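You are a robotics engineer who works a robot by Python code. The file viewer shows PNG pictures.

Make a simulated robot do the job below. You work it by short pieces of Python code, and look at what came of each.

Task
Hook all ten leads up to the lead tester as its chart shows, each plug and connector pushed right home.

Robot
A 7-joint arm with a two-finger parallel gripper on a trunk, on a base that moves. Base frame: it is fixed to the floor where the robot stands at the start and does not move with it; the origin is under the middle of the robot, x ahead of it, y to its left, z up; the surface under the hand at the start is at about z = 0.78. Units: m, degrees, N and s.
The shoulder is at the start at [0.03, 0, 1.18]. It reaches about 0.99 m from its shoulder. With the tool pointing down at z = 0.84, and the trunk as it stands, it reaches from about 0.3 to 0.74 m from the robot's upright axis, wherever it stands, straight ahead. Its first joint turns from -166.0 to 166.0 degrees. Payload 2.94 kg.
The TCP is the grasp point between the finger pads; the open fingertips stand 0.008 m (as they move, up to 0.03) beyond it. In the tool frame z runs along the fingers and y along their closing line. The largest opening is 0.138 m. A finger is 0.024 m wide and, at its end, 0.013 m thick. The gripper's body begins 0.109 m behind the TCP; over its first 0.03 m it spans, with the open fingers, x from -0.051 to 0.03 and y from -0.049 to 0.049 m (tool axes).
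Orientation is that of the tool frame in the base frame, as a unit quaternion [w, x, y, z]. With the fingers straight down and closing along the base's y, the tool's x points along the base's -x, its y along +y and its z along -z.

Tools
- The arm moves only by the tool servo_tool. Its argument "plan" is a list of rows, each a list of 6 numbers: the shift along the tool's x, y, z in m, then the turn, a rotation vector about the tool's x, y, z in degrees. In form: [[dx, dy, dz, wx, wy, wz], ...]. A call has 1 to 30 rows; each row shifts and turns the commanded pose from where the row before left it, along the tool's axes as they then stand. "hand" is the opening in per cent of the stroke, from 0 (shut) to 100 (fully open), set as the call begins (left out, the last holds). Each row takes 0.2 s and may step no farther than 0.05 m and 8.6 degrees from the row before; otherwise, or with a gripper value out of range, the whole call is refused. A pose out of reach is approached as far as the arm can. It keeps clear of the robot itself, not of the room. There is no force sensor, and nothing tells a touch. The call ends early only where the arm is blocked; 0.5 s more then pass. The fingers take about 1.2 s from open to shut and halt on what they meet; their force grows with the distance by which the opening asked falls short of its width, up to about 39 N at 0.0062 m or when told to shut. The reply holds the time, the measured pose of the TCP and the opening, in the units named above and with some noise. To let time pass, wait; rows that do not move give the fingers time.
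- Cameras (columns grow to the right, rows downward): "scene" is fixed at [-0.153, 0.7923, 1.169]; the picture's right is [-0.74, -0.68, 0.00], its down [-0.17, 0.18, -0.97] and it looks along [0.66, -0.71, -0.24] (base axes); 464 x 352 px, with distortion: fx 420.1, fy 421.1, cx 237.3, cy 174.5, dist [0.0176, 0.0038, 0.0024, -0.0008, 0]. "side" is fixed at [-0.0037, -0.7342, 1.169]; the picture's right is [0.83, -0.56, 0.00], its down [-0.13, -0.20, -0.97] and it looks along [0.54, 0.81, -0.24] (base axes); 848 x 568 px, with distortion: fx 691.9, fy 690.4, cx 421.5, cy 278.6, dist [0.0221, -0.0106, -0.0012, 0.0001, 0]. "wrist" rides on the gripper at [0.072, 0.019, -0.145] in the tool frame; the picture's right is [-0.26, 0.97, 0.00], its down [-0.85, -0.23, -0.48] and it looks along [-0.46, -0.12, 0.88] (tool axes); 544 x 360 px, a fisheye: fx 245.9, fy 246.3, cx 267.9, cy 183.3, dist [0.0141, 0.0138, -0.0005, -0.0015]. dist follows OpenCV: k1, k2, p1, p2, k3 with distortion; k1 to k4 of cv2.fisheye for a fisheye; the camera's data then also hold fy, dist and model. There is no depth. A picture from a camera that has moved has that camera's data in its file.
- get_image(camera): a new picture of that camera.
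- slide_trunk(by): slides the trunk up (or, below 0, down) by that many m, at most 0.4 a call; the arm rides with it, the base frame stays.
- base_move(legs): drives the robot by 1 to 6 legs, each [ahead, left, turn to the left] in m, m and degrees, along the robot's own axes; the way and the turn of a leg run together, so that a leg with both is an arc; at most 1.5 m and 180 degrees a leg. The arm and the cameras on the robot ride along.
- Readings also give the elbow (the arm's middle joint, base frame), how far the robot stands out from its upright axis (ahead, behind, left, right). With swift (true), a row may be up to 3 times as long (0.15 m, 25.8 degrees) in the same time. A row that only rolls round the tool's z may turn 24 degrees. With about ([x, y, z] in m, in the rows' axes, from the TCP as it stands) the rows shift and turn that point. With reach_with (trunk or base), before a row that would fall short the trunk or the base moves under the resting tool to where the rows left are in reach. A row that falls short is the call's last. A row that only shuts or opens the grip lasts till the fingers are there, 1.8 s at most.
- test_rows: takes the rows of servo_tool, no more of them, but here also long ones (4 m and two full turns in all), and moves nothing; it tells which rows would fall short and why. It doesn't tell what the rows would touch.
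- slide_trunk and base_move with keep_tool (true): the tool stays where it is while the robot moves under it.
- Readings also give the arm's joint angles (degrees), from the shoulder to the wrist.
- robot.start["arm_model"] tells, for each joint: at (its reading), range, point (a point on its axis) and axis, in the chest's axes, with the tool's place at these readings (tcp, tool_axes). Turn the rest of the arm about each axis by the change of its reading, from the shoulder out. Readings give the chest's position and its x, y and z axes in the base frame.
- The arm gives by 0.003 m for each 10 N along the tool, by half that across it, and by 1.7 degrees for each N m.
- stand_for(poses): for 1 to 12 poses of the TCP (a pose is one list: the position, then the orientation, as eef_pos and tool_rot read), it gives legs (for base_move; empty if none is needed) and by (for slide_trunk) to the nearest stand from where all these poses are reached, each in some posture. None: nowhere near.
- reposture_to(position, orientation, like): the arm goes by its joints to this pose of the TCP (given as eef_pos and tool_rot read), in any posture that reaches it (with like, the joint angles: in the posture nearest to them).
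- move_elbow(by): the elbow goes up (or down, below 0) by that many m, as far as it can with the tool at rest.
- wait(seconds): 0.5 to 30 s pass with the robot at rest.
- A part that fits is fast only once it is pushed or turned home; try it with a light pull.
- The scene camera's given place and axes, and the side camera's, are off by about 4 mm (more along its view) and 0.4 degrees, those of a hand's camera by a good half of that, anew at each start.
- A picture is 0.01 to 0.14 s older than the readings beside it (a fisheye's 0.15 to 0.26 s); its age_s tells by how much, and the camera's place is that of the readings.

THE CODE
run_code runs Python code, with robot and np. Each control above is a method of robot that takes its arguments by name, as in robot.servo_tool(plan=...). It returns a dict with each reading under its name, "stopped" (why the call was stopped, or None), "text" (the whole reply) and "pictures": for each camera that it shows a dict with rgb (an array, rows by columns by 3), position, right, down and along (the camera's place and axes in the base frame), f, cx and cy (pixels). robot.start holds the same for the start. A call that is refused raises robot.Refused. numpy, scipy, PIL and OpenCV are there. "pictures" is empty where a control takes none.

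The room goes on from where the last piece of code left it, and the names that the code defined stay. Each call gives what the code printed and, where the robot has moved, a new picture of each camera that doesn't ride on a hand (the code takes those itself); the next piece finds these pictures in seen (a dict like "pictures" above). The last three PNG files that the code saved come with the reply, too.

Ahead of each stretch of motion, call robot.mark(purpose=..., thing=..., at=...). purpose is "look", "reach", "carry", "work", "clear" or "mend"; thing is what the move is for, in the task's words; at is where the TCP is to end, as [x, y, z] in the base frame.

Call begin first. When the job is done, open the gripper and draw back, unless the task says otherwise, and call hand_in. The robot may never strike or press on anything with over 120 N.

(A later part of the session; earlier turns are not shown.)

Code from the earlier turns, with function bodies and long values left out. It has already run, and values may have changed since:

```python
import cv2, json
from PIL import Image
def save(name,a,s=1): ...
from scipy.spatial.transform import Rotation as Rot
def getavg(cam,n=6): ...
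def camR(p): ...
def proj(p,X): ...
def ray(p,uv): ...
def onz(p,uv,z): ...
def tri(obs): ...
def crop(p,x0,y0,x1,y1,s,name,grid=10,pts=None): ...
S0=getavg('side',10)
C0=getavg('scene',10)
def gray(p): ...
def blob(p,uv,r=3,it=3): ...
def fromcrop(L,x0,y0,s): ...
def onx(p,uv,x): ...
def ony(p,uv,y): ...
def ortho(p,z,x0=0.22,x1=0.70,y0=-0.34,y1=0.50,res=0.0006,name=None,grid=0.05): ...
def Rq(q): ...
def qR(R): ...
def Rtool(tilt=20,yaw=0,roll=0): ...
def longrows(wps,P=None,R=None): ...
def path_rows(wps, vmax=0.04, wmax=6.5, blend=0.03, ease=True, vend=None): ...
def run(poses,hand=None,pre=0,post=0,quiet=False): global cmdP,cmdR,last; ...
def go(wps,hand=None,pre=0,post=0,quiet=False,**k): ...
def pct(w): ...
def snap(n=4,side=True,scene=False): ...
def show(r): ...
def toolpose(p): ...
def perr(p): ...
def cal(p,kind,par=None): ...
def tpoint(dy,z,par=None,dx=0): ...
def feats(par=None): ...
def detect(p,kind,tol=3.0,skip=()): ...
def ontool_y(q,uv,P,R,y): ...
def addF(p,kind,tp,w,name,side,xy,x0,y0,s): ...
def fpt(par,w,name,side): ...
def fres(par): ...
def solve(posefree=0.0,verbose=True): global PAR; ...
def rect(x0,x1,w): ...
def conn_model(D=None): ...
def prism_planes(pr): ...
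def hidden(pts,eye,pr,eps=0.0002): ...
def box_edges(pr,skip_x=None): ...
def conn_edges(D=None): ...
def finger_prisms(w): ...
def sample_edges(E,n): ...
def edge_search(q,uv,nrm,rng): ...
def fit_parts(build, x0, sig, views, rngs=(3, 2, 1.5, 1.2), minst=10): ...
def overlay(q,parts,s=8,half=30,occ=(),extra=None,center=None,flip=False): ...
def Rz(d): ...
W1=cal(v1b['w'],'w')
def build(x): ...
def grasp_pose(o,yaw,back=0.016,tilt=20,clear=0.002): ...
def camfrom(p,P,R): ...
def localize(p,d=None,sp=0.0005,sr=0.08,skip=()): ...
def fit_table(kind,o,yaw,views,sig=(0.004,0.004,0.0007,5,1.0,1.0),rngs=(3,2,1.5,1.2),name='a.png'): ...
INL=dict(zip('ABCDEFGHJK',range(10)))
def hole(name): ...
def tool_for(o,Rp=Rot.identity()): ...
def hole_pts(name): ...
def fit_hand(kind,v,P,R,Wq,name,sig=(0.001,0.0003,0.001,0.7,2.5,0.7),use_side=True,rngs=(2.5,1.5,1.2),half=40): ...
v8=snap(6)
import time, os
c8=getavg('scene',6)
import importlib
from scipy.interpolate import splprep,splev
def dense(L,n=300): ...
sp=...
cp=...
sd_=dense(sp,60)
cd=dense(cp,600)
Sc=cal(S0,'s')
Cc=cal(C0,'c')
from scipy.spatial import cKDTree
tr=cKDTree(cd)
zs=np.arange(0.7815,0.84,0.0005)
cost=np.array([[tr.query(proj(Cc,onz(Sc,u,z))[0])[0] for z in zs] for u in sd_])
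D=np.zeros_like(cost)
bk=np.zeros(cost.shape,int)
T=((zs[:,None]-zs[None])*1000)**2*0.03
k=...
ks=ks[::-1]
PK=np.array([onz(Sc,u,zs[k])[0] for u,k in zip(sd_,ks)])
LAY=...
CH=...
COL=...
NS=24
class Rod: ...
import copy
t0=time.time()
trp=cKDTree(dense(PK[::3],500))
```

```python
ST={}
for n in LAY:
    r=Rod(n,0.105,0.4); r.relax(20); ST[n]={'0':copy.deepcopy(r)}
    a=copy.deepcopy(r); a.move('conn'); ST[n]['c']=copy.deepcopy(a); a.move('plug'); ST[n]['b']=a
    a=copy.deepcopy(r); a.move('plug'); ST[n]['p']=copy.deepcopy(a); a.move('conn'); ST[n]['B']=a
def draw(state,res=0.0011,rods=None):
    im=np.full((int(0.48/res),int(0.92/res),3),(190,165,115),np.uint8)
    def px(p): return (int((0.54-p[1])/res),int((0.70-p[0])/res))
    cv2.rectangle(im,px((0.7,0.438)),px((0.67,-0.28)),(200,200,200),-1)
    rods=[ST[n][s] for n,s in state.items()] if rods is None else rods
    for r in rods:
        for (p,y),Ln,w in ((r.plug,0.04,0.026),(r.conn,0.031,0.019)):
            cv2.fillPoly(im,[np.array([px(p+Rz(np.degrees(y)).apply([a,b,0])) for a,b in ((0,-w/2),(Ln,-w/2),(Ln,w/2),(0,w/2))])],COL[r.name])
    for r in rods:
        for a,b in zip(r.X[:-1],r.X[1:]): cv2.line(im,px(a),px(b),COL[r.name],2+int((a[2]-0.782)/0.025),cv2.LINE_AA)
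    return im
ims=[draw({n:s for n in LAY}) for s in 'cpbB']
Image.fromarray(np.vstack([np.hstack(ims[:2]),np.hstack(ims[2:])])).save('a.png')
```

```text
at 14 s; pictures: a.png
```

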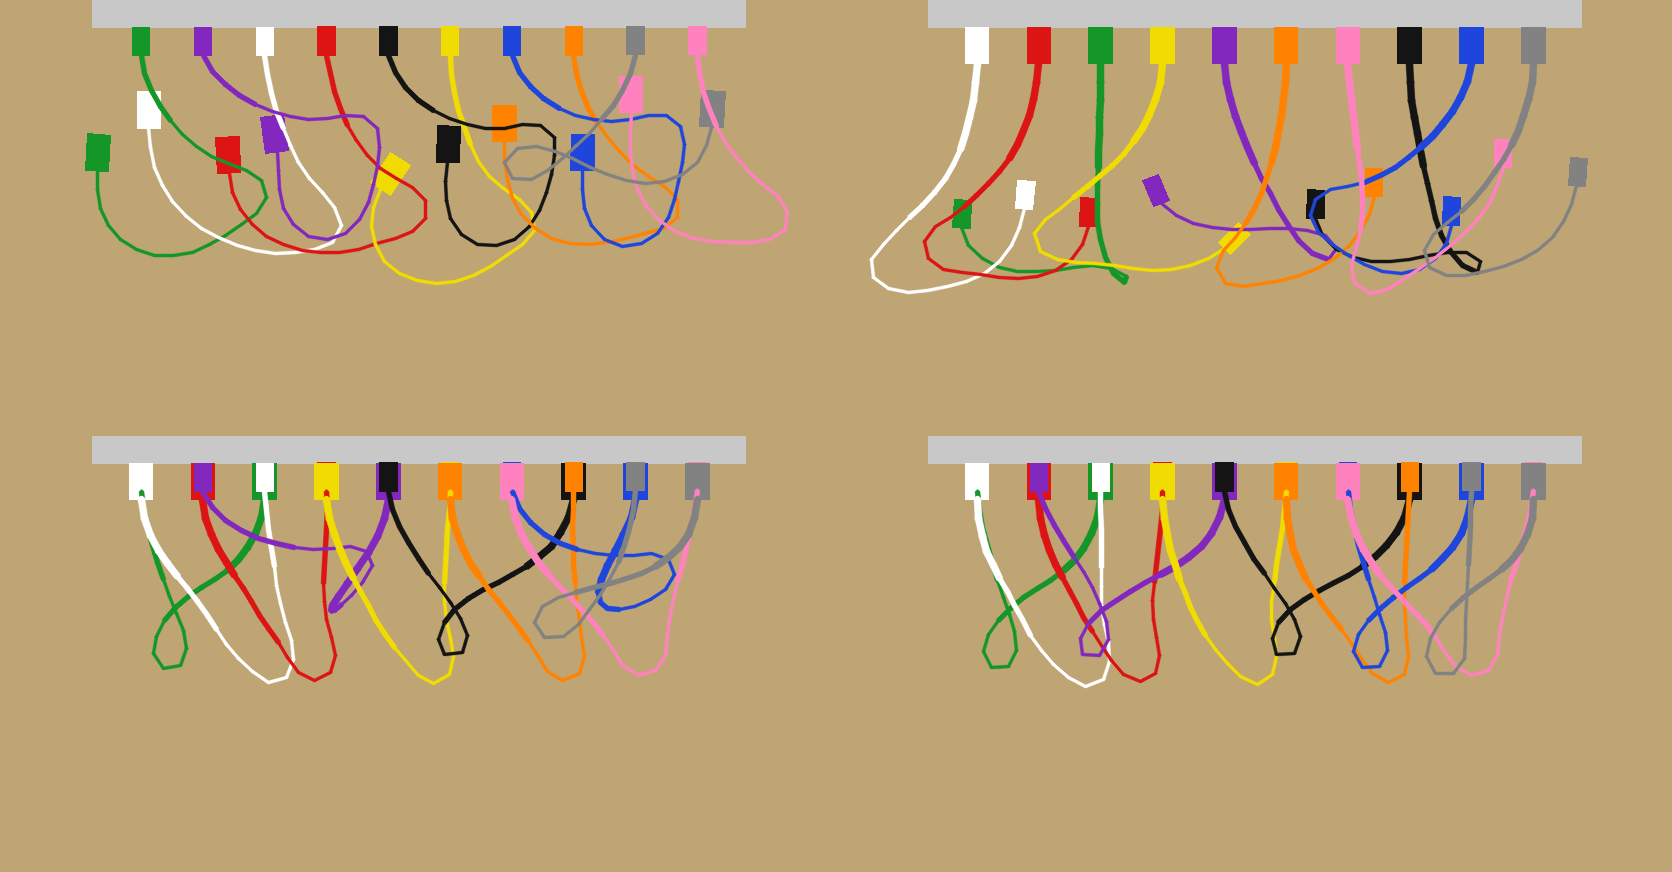

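```python
names=list(LAY); SS='0cpbB'
def dz(X): 
    t=np.linspace(0,len(X)-1,200); return np.stack([np.interp(t,np.arange(len(X)),X[:,k]) for k in range(3)],1)
DX={(n,s):dz(ST[n][s].X) for n in names for s in SS}
def pick_cost(n,end,m,s):
    p,y=getattr(ST[n]['0'],end); Ln,w,fr=(0.04,0.026,0.019) if end=='plug' else (0.031,0.019,0.012)
    X=DX[m,s]
    if m==n: X=X[50:] if end=='plug' else X[:-50]
    Q=Rz(-np.degrees(y)).apply(X-p-Rz(np.degrees(y)).apply([Ln,0,0])); h=X[:,2]-0.78
    xf=Q[:,0]+0.016+h*0.364
    dxx=np.maximum(np.abs(xf)-0.014,0); 
    dcol=np.hypot(dxx,np.maximum(np.abs(Q[:,1])-(w/2+0.016),0))
    din=np.hypot(np.maximum(np.abs(Q[:,0]-(fr-Ln)/2)-(Ln+fr)/2,0),np.maximum(np.abs(Q[:,1])-w/2,0))
    sg=0.003 if s=='0' else 0.012
    low=np.where(h<0.02,1.0,0.6)
    return float(np.max(low*(1.2*np.exp(-(dcol/sg)**2)+1.8*np.exp(-(din/sg)**2))))
def ins_cost(n,end,m,s):
    H=hole(CH[n][0] if end=='plug' else CH[n][1]); X=DX[m,s]; c=0
    if end=='conn' and s in 'pbB' and CH[m][0]-1==INL[CH[n][1]]: c+=6
    if m==n: X=X[50:] if end=='plug' else X[:-50]
    ok=(X[:,2]>H[2]-0.012)&(X[:,0]>0.59-np.maximum(X[:,2]-H[2],0)*0.364)
    if ok.any(): c+=1.5*np.exp(-(max(np.abs(X[ok,1]-H[1]).min()-0.028,0)/0.012)**2)
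    if end=='conn':
        p=ST[n]['0'].conn[0]; t=np.linspace(0,1,20)[:,None]; path=p[:2]+(H[:2]-[0.03,0]-p[:2])*t
        hi=X[:,2]>0.835
        if hi.any(): c+=0.8*np.exp(-(cKDTree(path).query(X[hi,:2])[0].min()/0.015)**2)
    return c
CT=np.zeros((10,2,10,5))
for i,n in enumerate(names):
    for e,end in enumerate(('conn','plug')):
        for j,m in enumerate(names):
            for k,s in enumerate(SS): CT[i,e,j,k]=pick_cost(n,end,m,s)+ins_cost(n,end,m,s)
def search(start,y0,beam=20000):
    cur={tuple(start):(0.0,[],y0)}
    steps=sum(2 if s==0 else 1 if s in(1,2) else 0 for s in start)
    for st in range(steps):
        nx={}
        for S,(c,seq,yy) in cur.items():
            tot=CT[:,:,np.arange(10),list(S)].sum(2)
            for i in range(10):
                for e,ns in {0:((0,1),(1,2)),1:((1,3),),2:((0,4),)}.get(S[i],()):
                    cc=c+tot[i,e]+0.8*abs(YP[i][e]-yy); S2=S[:i]+(ns,)+S[i+1:]
                    if S2 not in nx or nx[S2][0]>cc: nx[S2]=(cc,seq+[(i,e,round(float(tot[i,e]),1))],YH[i][e])
        ks=list(nx); A=np.array(ks)
        heur=np.zeros(len(ks))
        for i in range(10):
            for e in range(2):
                todo=(A[:,i]==0)|(A[:,i]==(2 if e==0 else 1))
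                for j in range(10):
                    t=CT[i,e,j]; lb=np.array([t.min(),min(t[1],t[3]),min(t[2],t[4]),t[3],t[4]]); heur+=todo*lb[A[:,j]]
        o=np.argsort(np.array([nx[k][0] for k in ks])+heur)[:beam]; cur={ks[k]:nx[ks[k]] for k in o}
    return sorted(cur.values(),key=lambda v:v[0])
YP=[(ST[n]['0'].conn[0][1],ST[n]['0'].plug[0][1]) for n in names]; YH=[(hole(CH[n][1])[1],hole(CH[n][0])[1]) for n in names]
st0=[0]*10; st0[names.index('pink')]=1
t0=time.time(); res_=search(st0,-0.227,4000); print(time.time()-t0)
for c,seq,_ in res_[:6]: print('%.1f'%c,' '.join('%s.%s(%.1f)'%(names[i],'cp'[e],v) for i,e,v in seq))
```

```text
4.614062070846558
21.6 blue.c(1.2) orange.c(0.4) pink.p(2.5) grey.p(1.6) grey.c(0.8) blue.p(5.5) black.p(0.0) yellow.c(0.0) orange.p(1.8) black.c(1.8) red.c(1.2) purple.p(0.0) purple.c(0.0) white.c(0.3) red.p(1.3) green.c(0.0) white.p(1.8) green.p(0.0) yellow.p(0.2)
21.8 blue.c(1.2) orange.c(0.4) pink.p(2.5) grey.p(1.6) grey.c(0.8) blue.p(5.5) black.p(0.0) yellow.c(0.0) orange.p(1.8) black.c(1.8) red.c(1.2) purple.p(0.0) purple.c(0.0) white.c(0.3) red.p(1.3) green.p(0.0) yellow.p(0.2) green.c(0.0) white.p(1.8)
22.0 blue.c(1.2) orange.c(0.4) pink.p(2.5) black.p(0.0) grey.p(1.6) grey.c(0.8) black.c(0.7) red.c(1.2) purple.p(0.0) purple.c(0.0) white.c(0.3) red.p(1.3) green.c(0.0) white.p(1.8) green.p(0.0) yellow.p(0.2) yellow.c(0.1) blue.p(5.5) orange.p(3.2)
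22.2 blue.c(1.2) orange.c(0.4) pink.p(2.5) black.p(0.0) grey.p(1.6) grey.c(0.8) black.c(0.7) red.c(1.2) purple.p(0.0) purple.c(0.0) white.c(0.3) red.p(1.3) green.p(0.0) yellow.p(0.2) yellow.c(0.1) blue.p(5.5) orange.p(3.2) green.c(0.0) white.p(1.8)
22.7 blue.c(1.2) orange.c(0.4) pink.p(2.5) grey.c(0.0) blue.p(7.7) grey.p(1.1) black.p(0.0) yellow.c(0.0) orange.p(1.8) black.c(1.8) red.c(1.2) purple.p(0.0) purple.c(0.0) white.c(0.3) red.p(1.3) green.c(0.0) white.p(1.8) green.p(0.0) yellow.p(0.2)
22.8 blue.c(1.2) orange.c(0.4) pink.p(2.5) grey.c(0.0) blue.p(7.7) grey.p(1.1) black.p(0.0) yellow.c(0.0) orange.p(1.8) black.c(1.8) red.c(1.2) purple.p(0.0) purple.c(0.0) white.c(0.3) red.p(1.3) green.p(0.0) yellow.p(0.2) green.c(0.0) white.p(1.8)
at 14 s; pictures: none, as the robot has not moved
```

```python
PD=dict(L=0.0405,w=0.0255,h=0.0135,lp=0.019)
def plug_outline():
    return [(0,0.014),(-0.002,0.014),(-0.004,0.01275),(-0.026,0.01275),(-0.0295,0.011),(-0.034,0.008),(-0.038,0.0083),(-0.0405,0.0088)]
def plug_model():
    h=PD['h']/2
    return [(rect(-0.002,0,0.028),-h,h),(np.array([[-0.034,-0.008],[-0.026,-0.01275],[0,-0.01275],[0,0.01275],[-0.026,0.01275],[-0.034,0.008]]),-h,h),(rect(-PD['L'],-0.03,0.016),-h,h)]
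def plug_edges(pins=False):
    h=PD['h']/2; E=[]; L=PD['L']; w=PD['w']/2
    for z in (h,-h):
        E.append((np.array([0,-.014,z]),np.array([0,.014,z]))); E.append((np.array([-L,-.0088,z]),np.array([-L,.0088,z])))
        for s in (1,-1):
            E.append((np.array([-0.004,s*w,z]),np.array([-0.026,s*w,z]))); E.append((np.array([-0.027,s*0.0124,z]),np.array([-0.033,s*0.0085,z])))
    for s in (1,-1):
        E.append((np.array([0,s*.014,-h]),np.array([0,s*.014,h]))); E.append((np.array([-L,s*.0088,-h]),np.array([-L,s*.0088,h])))
    return E
P,R,Wq8=localize(v8['w'],sp=0.0008)
x=fit_table('p',[0.617,-0.155],-3,[(Wq8,[],1),(cal(v8['s'],'s'),[],1)],name='b.png')
x=fit_table('p',[0.617,-0.155],0,[(W1,[],1),(Sc,[],1)],name=None)
def load(s,end):
    def en(r):
        th=Rot.from_matrix(r.q).as_rotvec(); return .5*(th**2*r.k).sum()
    X,Rs=s.fk(); th=Rot.from_matrix(s.q).as_rotvec(); M=np.einsum('nij,nj->ni',Rs,th*s.k)
    if end=='plug': m=M[0]; t=(X[1]-X[0])/s.l[0]; F=np.cross(M[0]-M[1],t)/s.l[0]
    else: m=-M[-1]; t=(X[-2]-X[-1])/s.l[-1]; F=np.cross(M[-2]-M[-1],t)/s.l[-1]
    return F,m
for n in names:
    print(n,[np.round(v,4) for v in load(ST[n]['c'],'plug')],[np.round(v,4) for v in load(ST[n]['p'],'conn')])
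```

```text
loc [12, 13, 14, 15, 16, 17, 19, 25, 26, 27, 28] shift [-0.33 -1.68 -0.36] [0.   0.05 0.09] rms 0.07 | true-cmd [ 2.36  0.08 -0.21] [0.01 0.14 0.19]
part [ 0.6204 -0.1568  0.7863] yaw,pitch,roll [-6.6 -0.6  1. ] med 0.14 225
part [ 0.6177 -0.1549  0.786 ] yaw,pitch,roll [ 2.  -0.9  0.5] med 0.14 233
green [array([ 0.0013,  0.2147, -0.0619]), array([-0.0002, -0.0023,  0.0043])] [array([ 0.0408, -0.0943, -0.1007]), array([0.0039, 0.0001, 0.0238])]
white [array([-0.007 ,  0.1365, -0.0672]), array([-0.    , -0.0023,  0.0042])] [array([-0.0147, -0.0723, -0.0623]), array([ 0.    , -0.0023, -0.0074])]
red [array([-0.0192,  0.1145, -0.0658]), array([ 0.0001, -0.0024,  0.0094])] [array([-0.0151, -0.0621, -0.0613]), array([ 0.0003, -0.0026, -0.0161])]
purple [array([-0.0149,  0.3492, -0.057 ]), array([ 0.0002, -0.002 , -0.0067])] [array([ 0.0563, -0.042 , -0.0745]), array([0.0032, 0.0003, 0.0189])]
yellow [array([ 0.0652,  0.1626, -0.0583]), array([-0.0013, -0.0019,  0.0115])] [array([ 0.0247,  0.0114, -0.0692]), array([-0.0015, -0.0019, -0.0134])]
black [array([ 0.0388,  0.3481, -0.0537]), array([-0.0004, -0.002 , -0.0026])] [array([ 0.0209, -0.039 , -0.1043]), array([ 0.003 , -0.0012,  0.0218])]
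orange [array([-0.0008,  0.1785, -0.0649]), array([-0.0001, -0.0023,  0.0018])] [array([-0.0022, -0.0193, -0.0644]), array([ 0.0003, -0.0024, -0.0128])]
blue [array([ 0.009 ,  0.3386, -0.0508]), array([-0.0003, -0.002 ,  0.0004])] [array([-0.043 , -0.1649, -0.0502]), array([ 0.0005, -0.0025, -0.0152])]
pink [array([ 0.0057,  0.179 , -0.0675]), array([-0.    , -0.0023, -0.0018])] [array([ 0.0159,  0.0453, -0.0687]), array([ 0.0001, -0.0024, -0.0124])]
grey [array([-0.0266, -0.1257, -0.0619]), array([-0.0002, -0.0024, -0.0124])] [array([-0.0189, -0.0825, -0.0651]), array([ 0.0001, -0.0024, -0.0088])]
at 14 s; pictures: b.png
```

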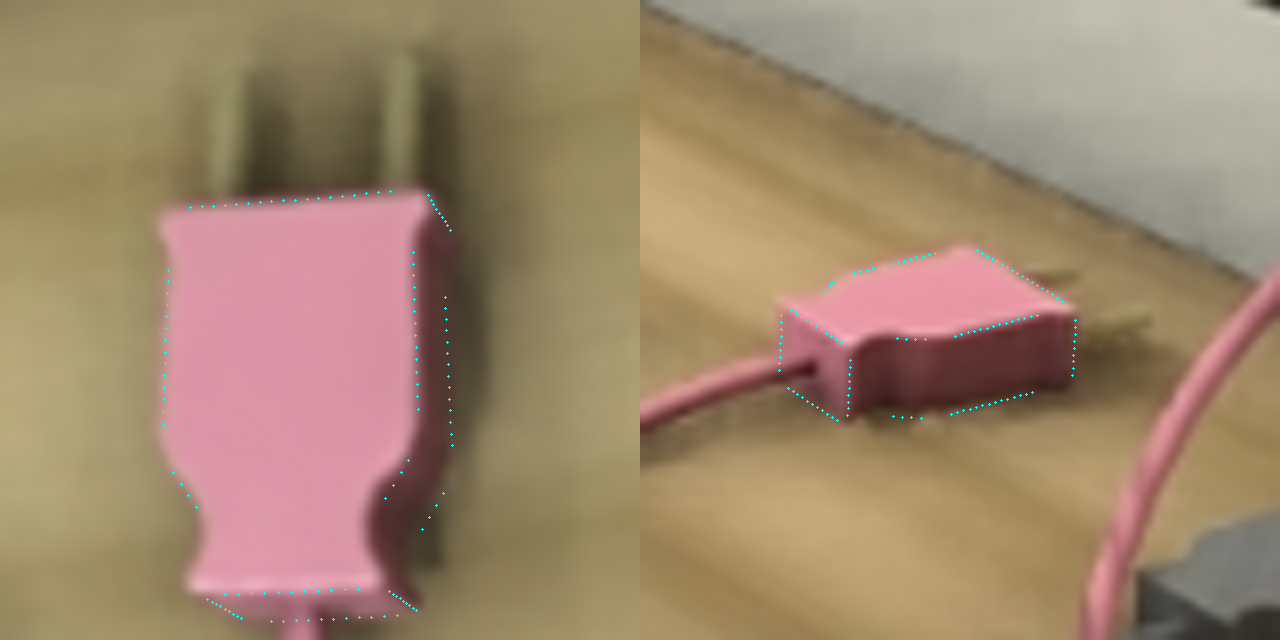

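```python
def slide(s,end,Fm):
    c=0.02 if end=='plug' else 0.017; rg=0.017 if end=='plug' else 0.014
    for k in range(6):
        F,m=load(s,end); p,y=getattr(s,end); d=np.array([np.cos(y),np.sin(y),0])
        Mc=m[2]+np.cross(-c*d,F)[2]; v=np.array([F[0],F[1],Mc/rg])/Fm; nv=np.linalg.norm(v)
        if nv<=1: break
        st=v/nv*min(0.0012*(nv-1)+0.0001,0.0015); ctr=p+c*d+[st[0],st[1],0]; y=y+st[2]/rg
        setattr(s,end,(ctr-c*np.array([np.cos(y),np.sin(y),0]),y)); s.relax(3)
def move2(s,end,free,via=None,lift=0.045):
    p,y=getattr(s,end); tg=hole(CH[s.name][0])-[0.0405,0,0] if end=='plug' else hole(CH[s.name][1])-[0.031,0,0]
    W=np.array([p,p+[0.01,0,lift]]+(via or [])+[tg-[0.04,0,0],tg]); a=np.r_[0,np.cumsum(np.linalg.norm(np.diff(W,axis=0),axis=1))]
    oth='plug' if end=='conn' else 'conn'
    for t in np.linspace(0,a[-1],int(a[-1]/0.008)):
        setattr(s,end,(np.array([np.interp(t,a,W[:,k]) for k in range(3)]),y*max(0,1-1.3*t/a[-1]))); s.relax(6)
        if free: slide(s,oth,FM[oth])
    s.relax(15)
for fm in (0.2,0.3,0.4):
    FM=dict(plug=fm,conn=fm*0.6)
    r=Rod('pink',0.105,0.4); r.relax(20); p0_,y0_=r.plug; move2(r,'conn',True)
    print(fm,np.round(r.plug[0]-p0_,4),np.degrees(r.plug[1]-y0_),'rms mm %.1f'%(1000*np.sqrt((trp.query(r.X)[0]**2).mean())))
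FM=dict(plug=0.3,conn=0.2)
for n in LAY:
    r=Rod(n,0.105,0.4); r.relax(20); ST[n]={'0':copy.deepcopy(r)}
    a=copy.deepcopy(r); move2(a,'conn',True); ST[n]['c']=copy.deepcopy(a); move2(a,'plug',False); ST[n]['b']=a
    a=copy.deepcopy(r); move2(a,'plug',True); ST[n]['p']=copy.deepcopy(a); move2(a,'conn',False); ST[n]['B']=a
ims=[draw({n:s for n in LAY}) for s in 'cpbB']
Image.fromarray(np.vstack([np.hstack(ims[:2]),np.hstack(ims[2:])])).save('a.png')
```

```text
0.2 [0.0011 0.0074 0.    ] -14.957987245442006 rms mm 8.0
0.3 [0.0003 0.0038 0.    ] -8.366665378132328 rms mm 5.6
0.4 [0.0001 0.0015 0.    ] -3.361381831499576 rms mm 5.6
at 14 s; pictures: a.png
```

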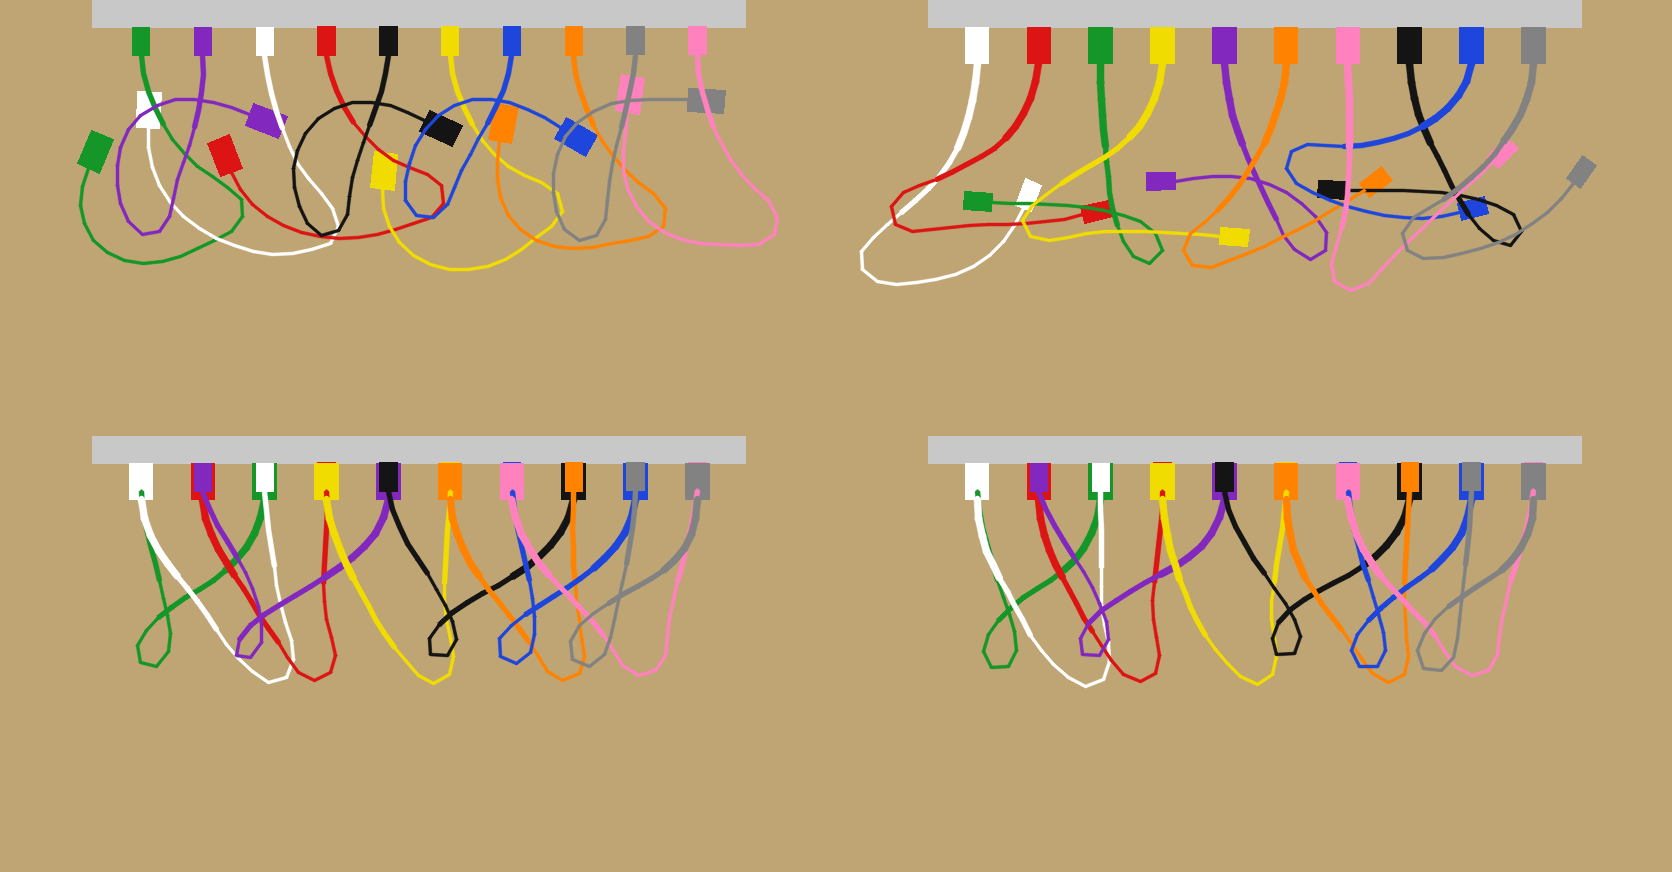

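```python
VAR={}
t0=time.time()
for n in names:
    for end in ('conn','plug'):
        r=ST[n]['0']; p,y=getattr(r,end); tg=hole(CH[n][0] if end=='plug' else CH[n][1]); z=tg[2]
        out=[]
        for vn,via in (('fwd',[np.array([0.605,p[1],z])]),('lat',[np.array([p[0]+0.02,tg[1],z])]),('high',[np.array([p[0]+0.03,p[1],z+0.08]),np.array([0.59,tg[1],z+0.05])])):
            a=copy.deepcopy(r); move2(a,end,True,via); VAR[n,end,vn]=a
            q,yy=a.plug if end=='conn' else a.conn
            out.append('%s (%.3f,%.3f,%4.0f) apex %s'%(vn,q[0],q[1],np.degrees(yy),a.X[13].round(2)[:2]))
        print(n,end,' | '.join(out))
print(time.time()-t0)
ims=[draw(None,rods=[VAR[n,e,v] for n in names]) for v in ('fwd','lat','high') for e in ('conn','plug')]
Image.fromarray(np.vstack([np.hstack(ims[k:k+2])[:330] for k in (0,2,4)])).save('a.png')
```

```text
green conn fwd (0.516,0.446, -29) apex [0.46 0.28] | lat (0.514,0.441, -18) apex [0.47 0.27] | high (0.514,0.440, -18) apex [0.47 0.27]
green plug fwd (0.473,0.399,-158) apex [0.68 0.42] | lat (0.471,0.376,  88) apex [0.41 0.2 ] | high (0.471,0.399,-174) apex [0.68 0.38]
white conn fwd (0.561,0.386, -18) apex [0.43 0.2 ] | lat (0.559,0.376,   0) apex [0.43 0.17] | high (0.559,0.377,  -3) apex [0.43 0.18]
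white plug fwd (0.471,0.334, -21) apex [0.42 0.51] | lat (0.471,0.335, -21) apex [0.42 0.51] | high (0.476,0.340, -56) apex [0.45 0.54]
red conn fwd (0.512,0.290,  24) apex [0.47 0.05] | lat (0.510,0.284,  20) apex [0.48 0.05] | high (0.510,0.286,  21) apex [0.47 0.05]
red plug fwd (0.464,0.263, -76) apex [0.47 0.47] | lat (0.463,0.273, -78) apex [0.48 0.48] | high (0.464,0.269, -86) apex [0.48 0.48]
purple conn fwd (0.545,0.265, -49) apex [0.49 0.16] | lat (0.572,0.261,-114) apex [0.45 0.4 ] | high (0.575,0.266,-113) apex [0.45 0.39]
purple plug fwd (0.508,0.157,  90) apex [0.41 0.01] | lat (0.497,0.169,  91) apex [0.42 0.02] | high (0.476,0.176, -54) apex [0.55 0.32]
yellow conn fwd (0.507,0.133, -46) apex [ 0.43 -0.02] | lat (0.489,0.115,   0) apex [ 0.47 -0.09] | high (0.491,0.115,   8) apex [ 0.48 -0.09]
yellow plug fwd (0.439,0.116, -98) apex [0.46 0.33] | lat (0.441,0.118, -94) apex [0.46 0.34] | high (0.440,0.116,-102) apex [0.46 0.33]
black conn fwd (0.536,0.074, -52) apex [ 0.48 -0.03] | lat (0.565,0.067,-119) apex [0.45 0.21] | high (0.568,0.072,-117) apex [0.45 0.2 ]
black plug fwd (0.476,0.015,-126) apex [0.66 0.11] | lat (0.483,-0.013,  89) apex [ 0.43 -0.19] | high (0.479,0.016,-150) apex [0.68 0.07]
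orange conn fwd (0.546,-0.005, -21) apex [ 0.44 -0.18] | lat (0.544,-0.013,  -4) apex [ 0.46 -0.2 ] | high (0.545,-0.010, -11) apex [ 0.45 -0.19]
orange plug fwd (0.491,-0.045, -54) apex [0.42 0.15] | lat (0.491,-0.040, -53) apex [0.43 0.16] | high (0.493,-0.042, -71) apex [0.43 0.16]
blue conn fwd (0.525,-0.075, -47) apex [ 0.5  -0.18] | lat (0.555,-0.082,-121) apex [0.47 0.09] | high (0.560,-0.076,-120) apex [0.46 0.09]
blue plug fwd (0.465,-0.132, -87) apex [0.56 0.04] | lat (0.470,-0.152, -63) apex [0.52 0.03] | high (0.467,-0.128,-102) apex [0.58 0.04]
pink conn fwd (0.577,-0.147, -15) apex [ 0.44 -0.3 ] | lat (0.576,-0.152,  -6) apex [ 0.44 -0.32] | high (0.576,-0.150,  -9) apex [ 0.44 -0.31]
pink plug fwd (0.521,-0.185, -43) apex [ 0.39 -0.01] | lat (0.521,-0.182, -43) apex [ 0.39 -0.01] | high (0.523,-0.184, -61) apex [ 0.39 -0.01]
grey conn fwd (0.591,-0.214, -92) apex [ 0.43 -0.11] | lat (0.560,-0.242,  -3) apex [ 0.51 -0.03] | high (0.591,-0.216, -94) apex [ 0.44 -0.09]
grey plug fwd (0.498,-0.272, -38) apex [ 0.44 -0.08] | lat (0.498,-0.271, -37) apex [ 0.44 -0.08] | high (0.505,-0.267, -72) apex [ 0.48 -0.06]
46.57041096687317
at 14 s; pictures: a.png
```

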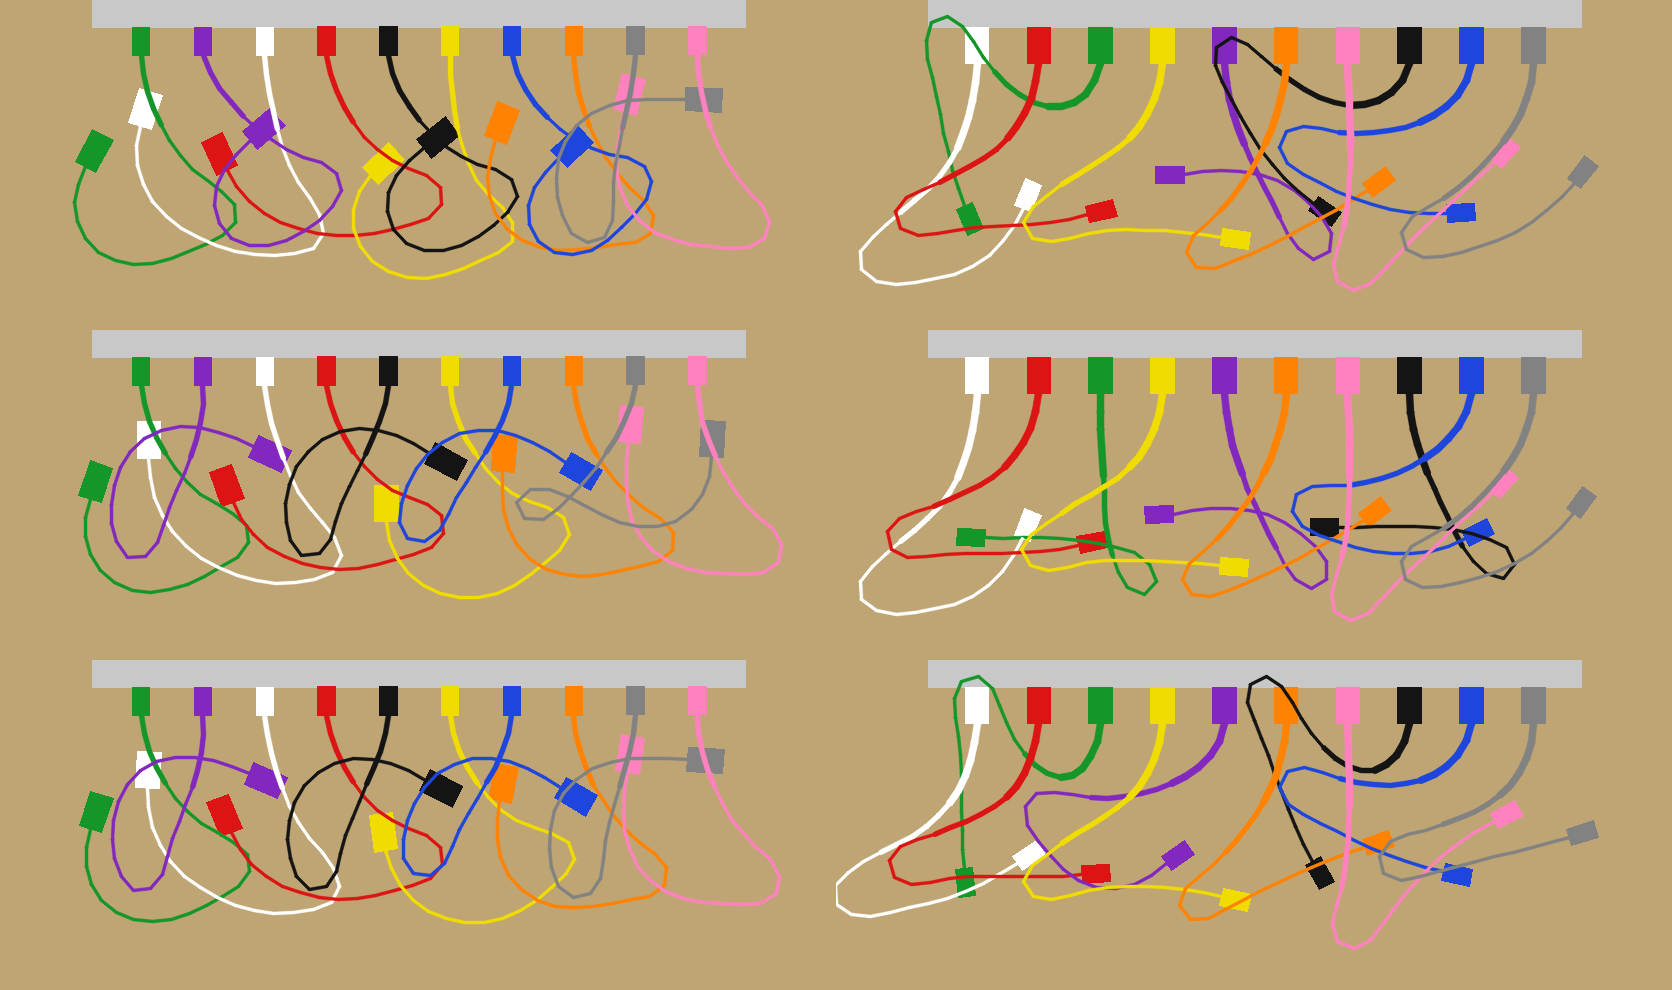

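```python
SL=['0','c','cf','cl','p','pf','pl','b','B']
for n in names:
    ST[n]['cf']=VAR[n,'conn','fwd']; ST[n]['cl']=VAR[n,'conn','lat']; ST[n]['pf']=VAR[n,'plug','fwd']; ST[n]['pl']=VAR[n,'plug','lat']
DX={(n,s):dz(ST[n][s].X) for n in names for s in SL}
def pick_cost(n,own,end,m,s):
    p,y=getattr(ST[n][own],end); Ln,w,fr=(0.04,0.026,0.019) if end=='plug' else (0.031,0.019,0.012)
    X=DX[m,s]; c=0
    if m==n: X=X[50:] if end=='plug' else X[:-50]; c=1.0*(abs(np.degrees(y))/100)**2
    Q=Rz(-np.degrees(y)).apply(X-p-Rz(np.degrees(y)).apply([Ln,0,0])); h=X[:,2]-0.78
    xf=Q[:,0]+0.016+h*0.364
    dcol=np.hypot(np.maximum(np.abs(xf)-0.014,0),np.maximum(np.abs(Q[:,1])-(w/2+0.016+0.12*h),0))
    din=np.hypot(np.maximum(np.abs(Q[:,0]-(fr-Ln)/2)-(Ln+fr)/2,0),np.maximum(np.abs(Q[:,1])-w/2,0))
    sg=0.003 if (s=='0' and own=='0') else 0.012
    low=np.where(h<0.02,1.0,0.6)*(0.4 if (s=='0' and own!='0') else 1)
    c+=float(np.max(low*(1.2*np.exp(-(dcol/sg)**2)+1.8*np.exp(-(din/sg)**2))))
    if m!=n and s!='0':   # foreign cord across this part's own strand
        Y=DX[n,own]; Y=Y[10:90] if end=='plug' else Y[::-1][10:90]
        dd=cKDTree(X[:,:2]).query(Y[:,:2])[0]; c+=float(np.max((dd<0.004)*np.linspace(0.9,0.2,80)))
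    if m!=n:
        for e2 in ('plug','conn'):
            q,yy=getattr(ST[m][s],e2)
            if q[2]<0.8: c+=1.5*np.exp(-(np.linalg.norm((q+Rz(np.degrees(yy)).apply([0.018,0,0])-p-Rz(np.degrees(y)).apply([0.018,0,0]))[:2])/0.04)**4)
    return c
def ins_cost(n,own,end,m,s):
    H=hole(CH[n][0] if end=='plug' else CH[n][1]); X=DX[m,s]; c=0
    if end=='conn' and s[0] in 'pbB' and CH[m][0]-1==INL[CH[n][1]]: c+=30
    if m==n: X=X[50:] if end=='plug' else X[:-50]
    ok=(X[:,2]>H[2]-0.012)&(X[:,0]>0.59-np.maximum(X[:,2]-H[2],0)*0.364)
    if ok.any(): c+=2*np.exp(-(max(np.abs(X[ok,1]-H[1]).min()-0.028,0)/0.012)**2)
    if end=='conn':
        p=ST[n][own].conn[0]; t=np.linspace(0,1,20)[:,None]; path=p[:2]+(H[:2]-[0.03,0]-p[:2])*t
        hi=X[:,2]>0.84
        if hi.any(): c+=1.0*np.exp(-(cKDTree(path).query(X[hi,:2])[0].min()/0.015)**2)
    return c
CT={}
for i,n in enumerate(names):
    for o,own in enumerate(SL[:7]):
        for e,end in enumerate(('conn','plug')):
            if (own[0]=='c' and e==0) or (own[0]=='p' and e==1): continue
            CT[i,o,e]=np.array([[pick_cost(n,own,end,m,s)+ins_cost(n,own,end,m,s) if (m!=n or s==own) else 0 for s in SL] for m in names])
TR_={0:[(0,1),(0,2),(0,3),(1,4),(1,5),(1,6)],1:[(1,7)],2:[(1,7)],3:[(1,7)],4:[(0,8)],5:[(0,8)],6:[(0,8)]}
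FUT={0:list(range(9)),1:[1,7],2:[2,7],3:[3,7],4:[4,8],5:[5,8],6:[6,8],7:[7],8:[8]}
def search(start,y0,beam=20000):
    cur={tuple(start):(0.0,[],y0)}; ar=np.arange(10)
    LB={k:np.stack([v[:,FUT[s]].min(1) for s in range(9)],1) for k,v in CT.items()}
    for st in range(sum(2 if s==0 else 1 if s<7 else 0 for s in start)):
        nx={}
        for S,(c,seq,yy) in cur.items():
            Sa=np.array(S)
            for i in range(10):
                tc={}
                for e,ns in TR_.get(S[i],()):
                    if e not in tc: tc[e]=CT[i,S[i],e][ar,Sa].sum()
                    if tc[e]>25: continue
                    cc=c+tc[e]+0.8*abs(YP[i][e]-yy); S2=S[:i]+(ns,)+S[i+1:]
                    if S2 not in nx or nx[S2][0]>cc: nx[S2]=(cc,seq+[(i,e,ns,round(float(tc[e]),1))],YH[i][e])
        ks=list(nx); A=np.array(ks); heur=np.zeros(len(ks))
        for i in range(10):
            f=lambda o,e: LB[i,o,e][ar[None],A].sum(1)
            h0=np.minimum(f(0,0)+np.min([f(o,1) for o in (1,2,3)],0),f(0,1)+np.min([f(o,0) for o in (4,5,6)],0))
            heur+=(A[:,i]==0)*(h0+1.5)
            for o in range(1,7): heur+=(A[:,i]==o)*(f(o,1 if o<4 else 0)+1.0)
        o=np.argsort(np.array([nx[k][0] for k in ks])+heur)[:beam]; cur={ks[k]:nx[ks[k]] for k in o}
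    return sorted(cur.values(),key=lambda v:v[0])
t0=time.time(); res_=search(st0,-0.227,5000); print(time.time()-t0)
for c,seq,_ in res_[:8]: print('%.1f'%c,' '.join('%s.%s[%s](%.1f)'%(names[i],'cp'[e],SL[ns],v) for i,e,ns,v in seq))
def showseq(seq,start):
    S=list(start); ims=[]
    for i,e,ns,v in seq:
        im=draw({n:SL[s] for n,s in zip(names,S)},0.0019)[:190].copy(); cv2.putText(im,'next %s %s'%(names[i],'cp'[e]),(5,180),0,0.5,(0,0,0),1); ims.append(im); S[i]=ns
    while len(ims)%4: ims.append(np.zeros_like(ims[0]))
    Image.fromarray(np.vstack([np.hstack(ims[k:k+4]) for k in range(0,len(ims),4)])).save('a.png')
showseq(res_[0][1],st0)
```

```text
32.05797076225281
29.3 orange.c[cl](0.0) purple.c[c](0.1) black.c[c](1.2) yellow.c[cf](0.2) orange.p[b](0.2) blue.c[c](3.1) pink.p[b](0.0) grey.p[p](1.0) grey.c[B](1.4) blue.p[b](7.4) black.p[b](4.0) red.c[cf](1.2) purple.p[b](1.2) white.c[cl](0.3) red.p[b](3.1) green.c[cl](0.0) white.p[b](2.3) green.p[b](0.0) yellow.p[b](0.5)
29.4 orange.c[cl](0.0) purple.c[c](0.1) black.c[c](1.2) yellow.c[cf](0.2) orange.p[b](0.2) blue.c[c](3.1) pink.p[b](0.0) grey.c[cl](0.0) grey.p[b](2.0) blue.p[b](7.7) black.p[b](4.0) red.c[cf](1.2) purple.p[b](1.2) white.c[cl](0.3) red.p[b](3.1) green.c[cl](0.0) white.p[b](2.3) green.p[b](0.0) yellow.p[b](0.5)
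29.6 orange.c[cl](0.0) purple.c[cl](0.1) red.p[pf](1.0) black.c[c](1.2) yellow.c[cf](0.2) orange.p[b](0.2) blue.c[c](3.1) pink.p[b](0.0) grey.p[p](1.0) grey.c[B](1.4) blue.p[b](7.4) black.p[b](4.0) red.c[B](1.2) yellow.p[b](0.5) purple.p[b](2.8) white.c[cl](1.2) green.c[cl](0.0) white.p[b](2.3) green.p[b](0.0)
29.6 orange.c[cl](0.0) purple.c[cl](0.1) red.p[pf](1.0) black.c[c](1.2) yellow.c[cf](0.2) orange.p[b](0.2) blue.c[c](3.1) pink.p[b](0.0) grey.c[cl](0.0) grey.p[b](2.0) blue.p[b](7.7) black.p[b](4.0) red.c[B](1.2) yellow.p[b](0.5) purple.p[b](2.8) white.c[cl](1.2) green.c[cl](0.0) white.p[b](2.3) green.p[b](0.0)
30.0 orange.c[c](0.0) yellow.c[c](0.2) orange.p[b](2.1) black.c[c](1.0) blue.c[c](3.1) pink.p[b](0.0) grey.p[p](1.0) grey.c[B](1.4) blue.p[b](7.4) black.p[b](3.5) purple.p[p](0.0) red.c[cf](1.2) purple.c[B](2.1) white.c[cl](0.4) red.p[b](2.6) green.c[cl](0.0) white.p[b](2.3) green.p[b](0.0) yellow.p[b](0.0)
30.0 orange.c[c](0.0) yellow.c[c](0.2) orange.p[b](2.1) black.c[c](1.0) blue.c[c](3.1) pink.p[b](0.0) grey.c[cl](0.0) grey.p[b](2.0) blue.p[b](7.7) black.p[b](3.5) purple.p[p](0.0) red.c[cf](1.2) purple.c[B](2.1) white.c[cl](0.4) red.p[b](2.6) green.c[cl](0.0) white.p[b](2.3) green.p[b](0.0) yellow.p[b](0.0)
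30.2 purple.c[c](0.1) black.c[c](1.1) yellow.c[cf](0.2) orange.p[p](0.9) blue.c[c](2.3) orange.c[B](1.2) pink.p[b](0.0) grey.p[p](1.0) grey.c[B](1.4) blue.p[b](7.4) black.p[b](4.0) red.c[cf](1.2) purple.p[b](1.2) white.c[cl](0.3) red.p[b](3.1) green.c[cl](0.0) white.p[b](2.3) green.p[b](0.0) yellow.p[b](0.5)
30.2 purple.c[c](0.1) black.c[c](1.1) yellow.c[cf](0.2) orange.p[p](0.9) blue.c[c](2.3) orange.c[B](1.2) pink.p[b](0.0) grey.c[cl](0.0) grey.p[b](1.9) blue.p[b](7.7) black.p[b](4.0) red.c[cf](1.2) purple.p[b](1.2) white.c[cl](0.3) red.p[b](3.1) green.c[cl](0.0) white.p[b](2.3) green.p[b](0.0) yellow.p[b](0.5)
at 14 s; pictures: a.png
```

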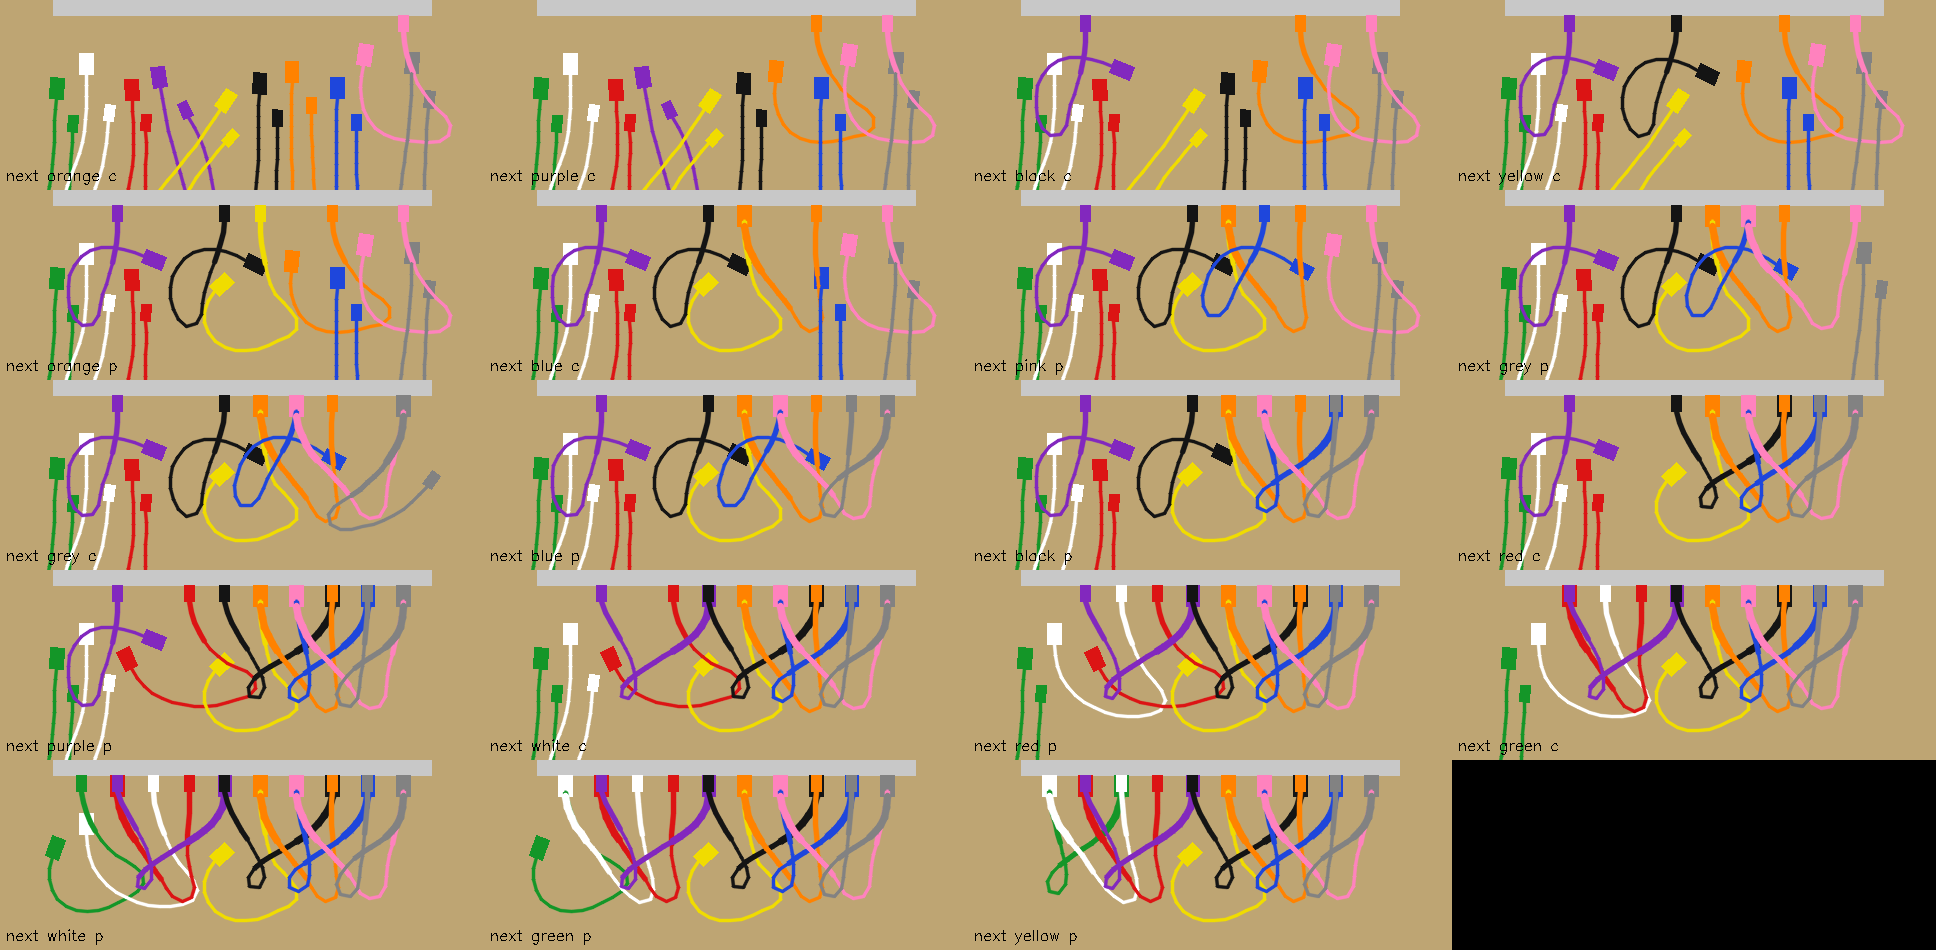

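```python
def score(txt,start=st0,show=False):
    S=list(start); seq=[]; tot=0
    for t in txt.split():
        n,s=t.split('.'); i=names.index(n)
        e=0 if s[0]=='c' else 1
        ns=SL.index(s) if S[i]==0 else (7 if e==1 else 8)
        v=CT[i,S[i],e][np.arange(10),S]; seq.append((i,e,ns,round(float(v.sum()),1))); tot+=v.sum()
        if show and v.sum()>1: print(t,{names[j]:round(float(v[j]),1) for j in range(10) if v[j]>0.3})
        S[i]=ns
    print('%.1f'%tot,' '.join('%s.%s(%.1f)'%(names[i],'cp'[e],v) for i,e,ns,v in seq)); return seq
tail='purple.pl purple.c red.cf red.p yellow.p white.cl green.cl white.p green.p'
s1=score('blue.cf pink.p grey.p grey.c blue.p orange.cl black.pl black.c yellow.cf orange.p '+tail,show=True)
s2=score('grey.p grey.c blue.pl blue.c pink.p orange.cl black.pl black.c yellow.cf orange.p '+tail,show=True)
s3=score('orange.cl black.pl black.c yellow.cf orange.p grey.p grey.c blue.pl blue.c pink.p '+tail,show=True)
s4=score('orange.cl blue.c pink.p grey.p grey.c blue.p black.pl black.c yellow.cf orange.p '+tail,show=True)
s5=score('blue.c orange.cl grey.c yellow.cf black.c red.cf purple.c white.cl green.cl white.p green.p red.p purple.p yellow.p black.p orange.p blue.p pink.p grey.p',show=True)
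showseq(s2,st0)
```

```text
blue.cf {'pink': 2.3}
grey.c {'grey': 1.1}
blue.p {'blue': 3.2, 'pink': 2.1}
orange.cl {'blue': 3.5, 'pink': 1.3}
black.c {'black': 0.8, 'orange': 3.1, 'blue': 3.9, 'pink': 0.6, 'grey': 0.7}
orange.p {'black': 1.8, 'blue': 2.2, 'pink': 1.3}
purple.c {'purple': 0.8, 'yellow': 1.1, 'black': 0.6}
red.cf {'red': 1.2, 'purple': 3.9}
red.p {'purple': 1.8, 'yellow': 0.4}
white.cl {'red': 1.0}
white.p {'green': 2.3}
44.7 blue.c(2.3) pink.p(0.8) grey.p(1.0) grey.c(1.4) blue.p(5.5) orange.c(4.8) black.p(0.0) black.c(9.0) yellow.c(0.3) orange.p(5.5) purple.p(0.0) purple.c(2.5) red.c(5.1) red.p(2.3) yellow.p(0.4) white.c(1.3) green.c(0.0) white.p(2.3) green.p(0.0)
grey.p {'pink': 2.4}
grey.c {'pink': 3.7, 'grey': 1.1}
blue.pl {'grey': 2.1}
blue.c {'blue': 1.4, 'pink': 3.0, 'grey': 3.6}
pink.p {'blue': 1.8, 'grey': 2.6}
orange.cl {'blue': 4.1, 'pink': 1.3}
black.c {'black': 0.8, 'orange': 3.1, 'blue': 1.4, 'pink': 0.6, 'grey': 0.7}
orange.p {'black': 1.8, 'blue': 2.0, 'pink': 1.3}
purple.c {'purple': 0.8, 'yellow': 1.1, 'black': 0.6}
red.cf {'red': 1.2, 'purple': 3.9}
red.p {'purple': 1.8, 'yellow': 0.4}
white.cl {'red': 1.0}
white.p {'green': 2.3}
53.7 grey.p(2.4) grey.c(4.8) blue.p(2.4) blue.c(8.0) pink.p(4.4) orange.c(5.4) black.p(0.0) black.c(6.6) yellow.c(0.3) orange.p(5.3) purple.p(0.0) purple.c(2.5) red.c(5.1) red.p(2.3) yellow.p(0.4) white.c(1.3) green.c(0.0) white.p(2.3) green.p(0.0)
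black.c {'black': 0.8, 'orange': 3.1, 'pink': 0.5}
orange.p {'black': 1.8}
grey.p {'pink': 2.4}
grey.c {'pink': 3.7, 'grey': 1.1}
blue.pl {'orange': 3.7, 'grey': 2.1}
blue.c {'yellow': 0.5, 'black': 2.0, 'orange': 0.8, 'blue': 1.4, 'pink': 3.0, 'grey': 3.6}
pink.p {'blue': 1.8, 'grey': 2.6}
purple.c {'purple': 0.8, 'yellow': 1.1, 'black': 0.6}
red.cf {'red': 1.2, 'purple': 3.9}
red.p {'purple': 1.8, 'yellow': 0.4}
white.cl {'red': 1.0}
white.p {'green': 2.3}
50.0 orange.c(0.0) black.p(0.0) black.c(4.4) yellow.c(0.3) orange.p(2.0) grey.p(2.4) grey.c(5.1) blue.p(6.0) blue.c(11.4) pink.p(4.5) purple.p(0.0) purple.c(2.5) red.c(5.1) red.p(2.3) yellow.p(0.4) white.c(1.3) green.c(0.0) white.p(2.3) green.p(0.0)
blue.c {'orange': 0.6, 'pink': 2.3}
pink.p {'orange': 1.3}
grey.c {'grey': 1.1}
blue.p {'orange': 1.1, 'blue': 1.4, 'pink': 2.5, 'grey': 0.5}
black.c {'black': 0.8, 'orange': 3.1, 'blue': 3.9, 'pink': 0.6, 'grey': 0.7}
orange.p {'black': 1.8, 'blue': 2.2, 'pink': 1.3}
purple.c {'purple': 0.8, 'yellow': 1.1, 'black': 0.6}
red.cf {'red': 1.2, 'purple': 3.9}
red.p {'purple': 1.8, 'yellow': 0.4}
white.cl {'red': 1.0}
white.p {'green': 2.3}
41.0 orange.c(0.0) blue.c(2.9) pink.p(1.3) grey.p(1.0) grey.c(1.4) blue.p(5.6) black.p(0.0) black.c(9.0) yellow.c(0.3) orange.p(5.5) purple.p(0.0) purple.c(2.5) red.c(5.1) red.p(2.3) yellow.p(0.4) white.c(1.3) green.c(0.0) white.p(2.3) green.p(0.0)
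blue.c {'pink': 2.3}
grey.c {'pink': 3.8}
yellow.cf {'blue': 1.7}
black.c {'yellow': 3.8, 'orange': 1.2, 'blue': 1.2}
red.cf {'red': 1.2}
purple.c {'red': 1.0, 'yellow': 0.5, 'black': 2.4}
white.cl {'purple': 2.7}
green.cl {'purple': 3.0}
white.p {'green': 2.3, 'purple': 3.7}
green.p {'purple': 1.9}
red.p {'green': 1.3, 'white': 1.9, 'purple': 1.1, 'yellow': 0.4, 'black': 0.6}
purple.p {'green': 2.3, 'white': 2.4, 'red': 1.7, 'purple': 1.2, 'black': 1.5}
yellow.p {'black': 2.3, 'blue': 2.4}
black.p {'red': 0.6, 'purple': 0.8, 'yellow': 2.4, 'black': 1.3, 'blue': 3.0}
orange.p {'black': 1.8, 'blue': 2.8}
blue.p {'yellow': 0.5, 'black': 1.7, 'orange': 2.4, 'blue': 1.4, 'pink': 0.6, 'grey': 3.0}
pink.p {'blue': 1.8, 'grey': 3.0}
grey.p {'orange': 0.5, 'blue': 0.8, 'pink': 2.2, 'grey': 0.9}
84.3 blue.c(2.3) orange.c(0.0) grey.c(3.8) yellow.c(1.9) black.c(6.1) red.c(1.2) purple.c(4.0) white.c(2.8) green.c(3.0) white.p(6.0) green.p(2.0) red.p(5.3) purple.p(9.2) yellow.p(5.0) black.p(8.1) orange.p(4.6) blue.p(9.7) pink.p(4.8) grey.p(4.4)
at 14 s; pictures: a.png
```

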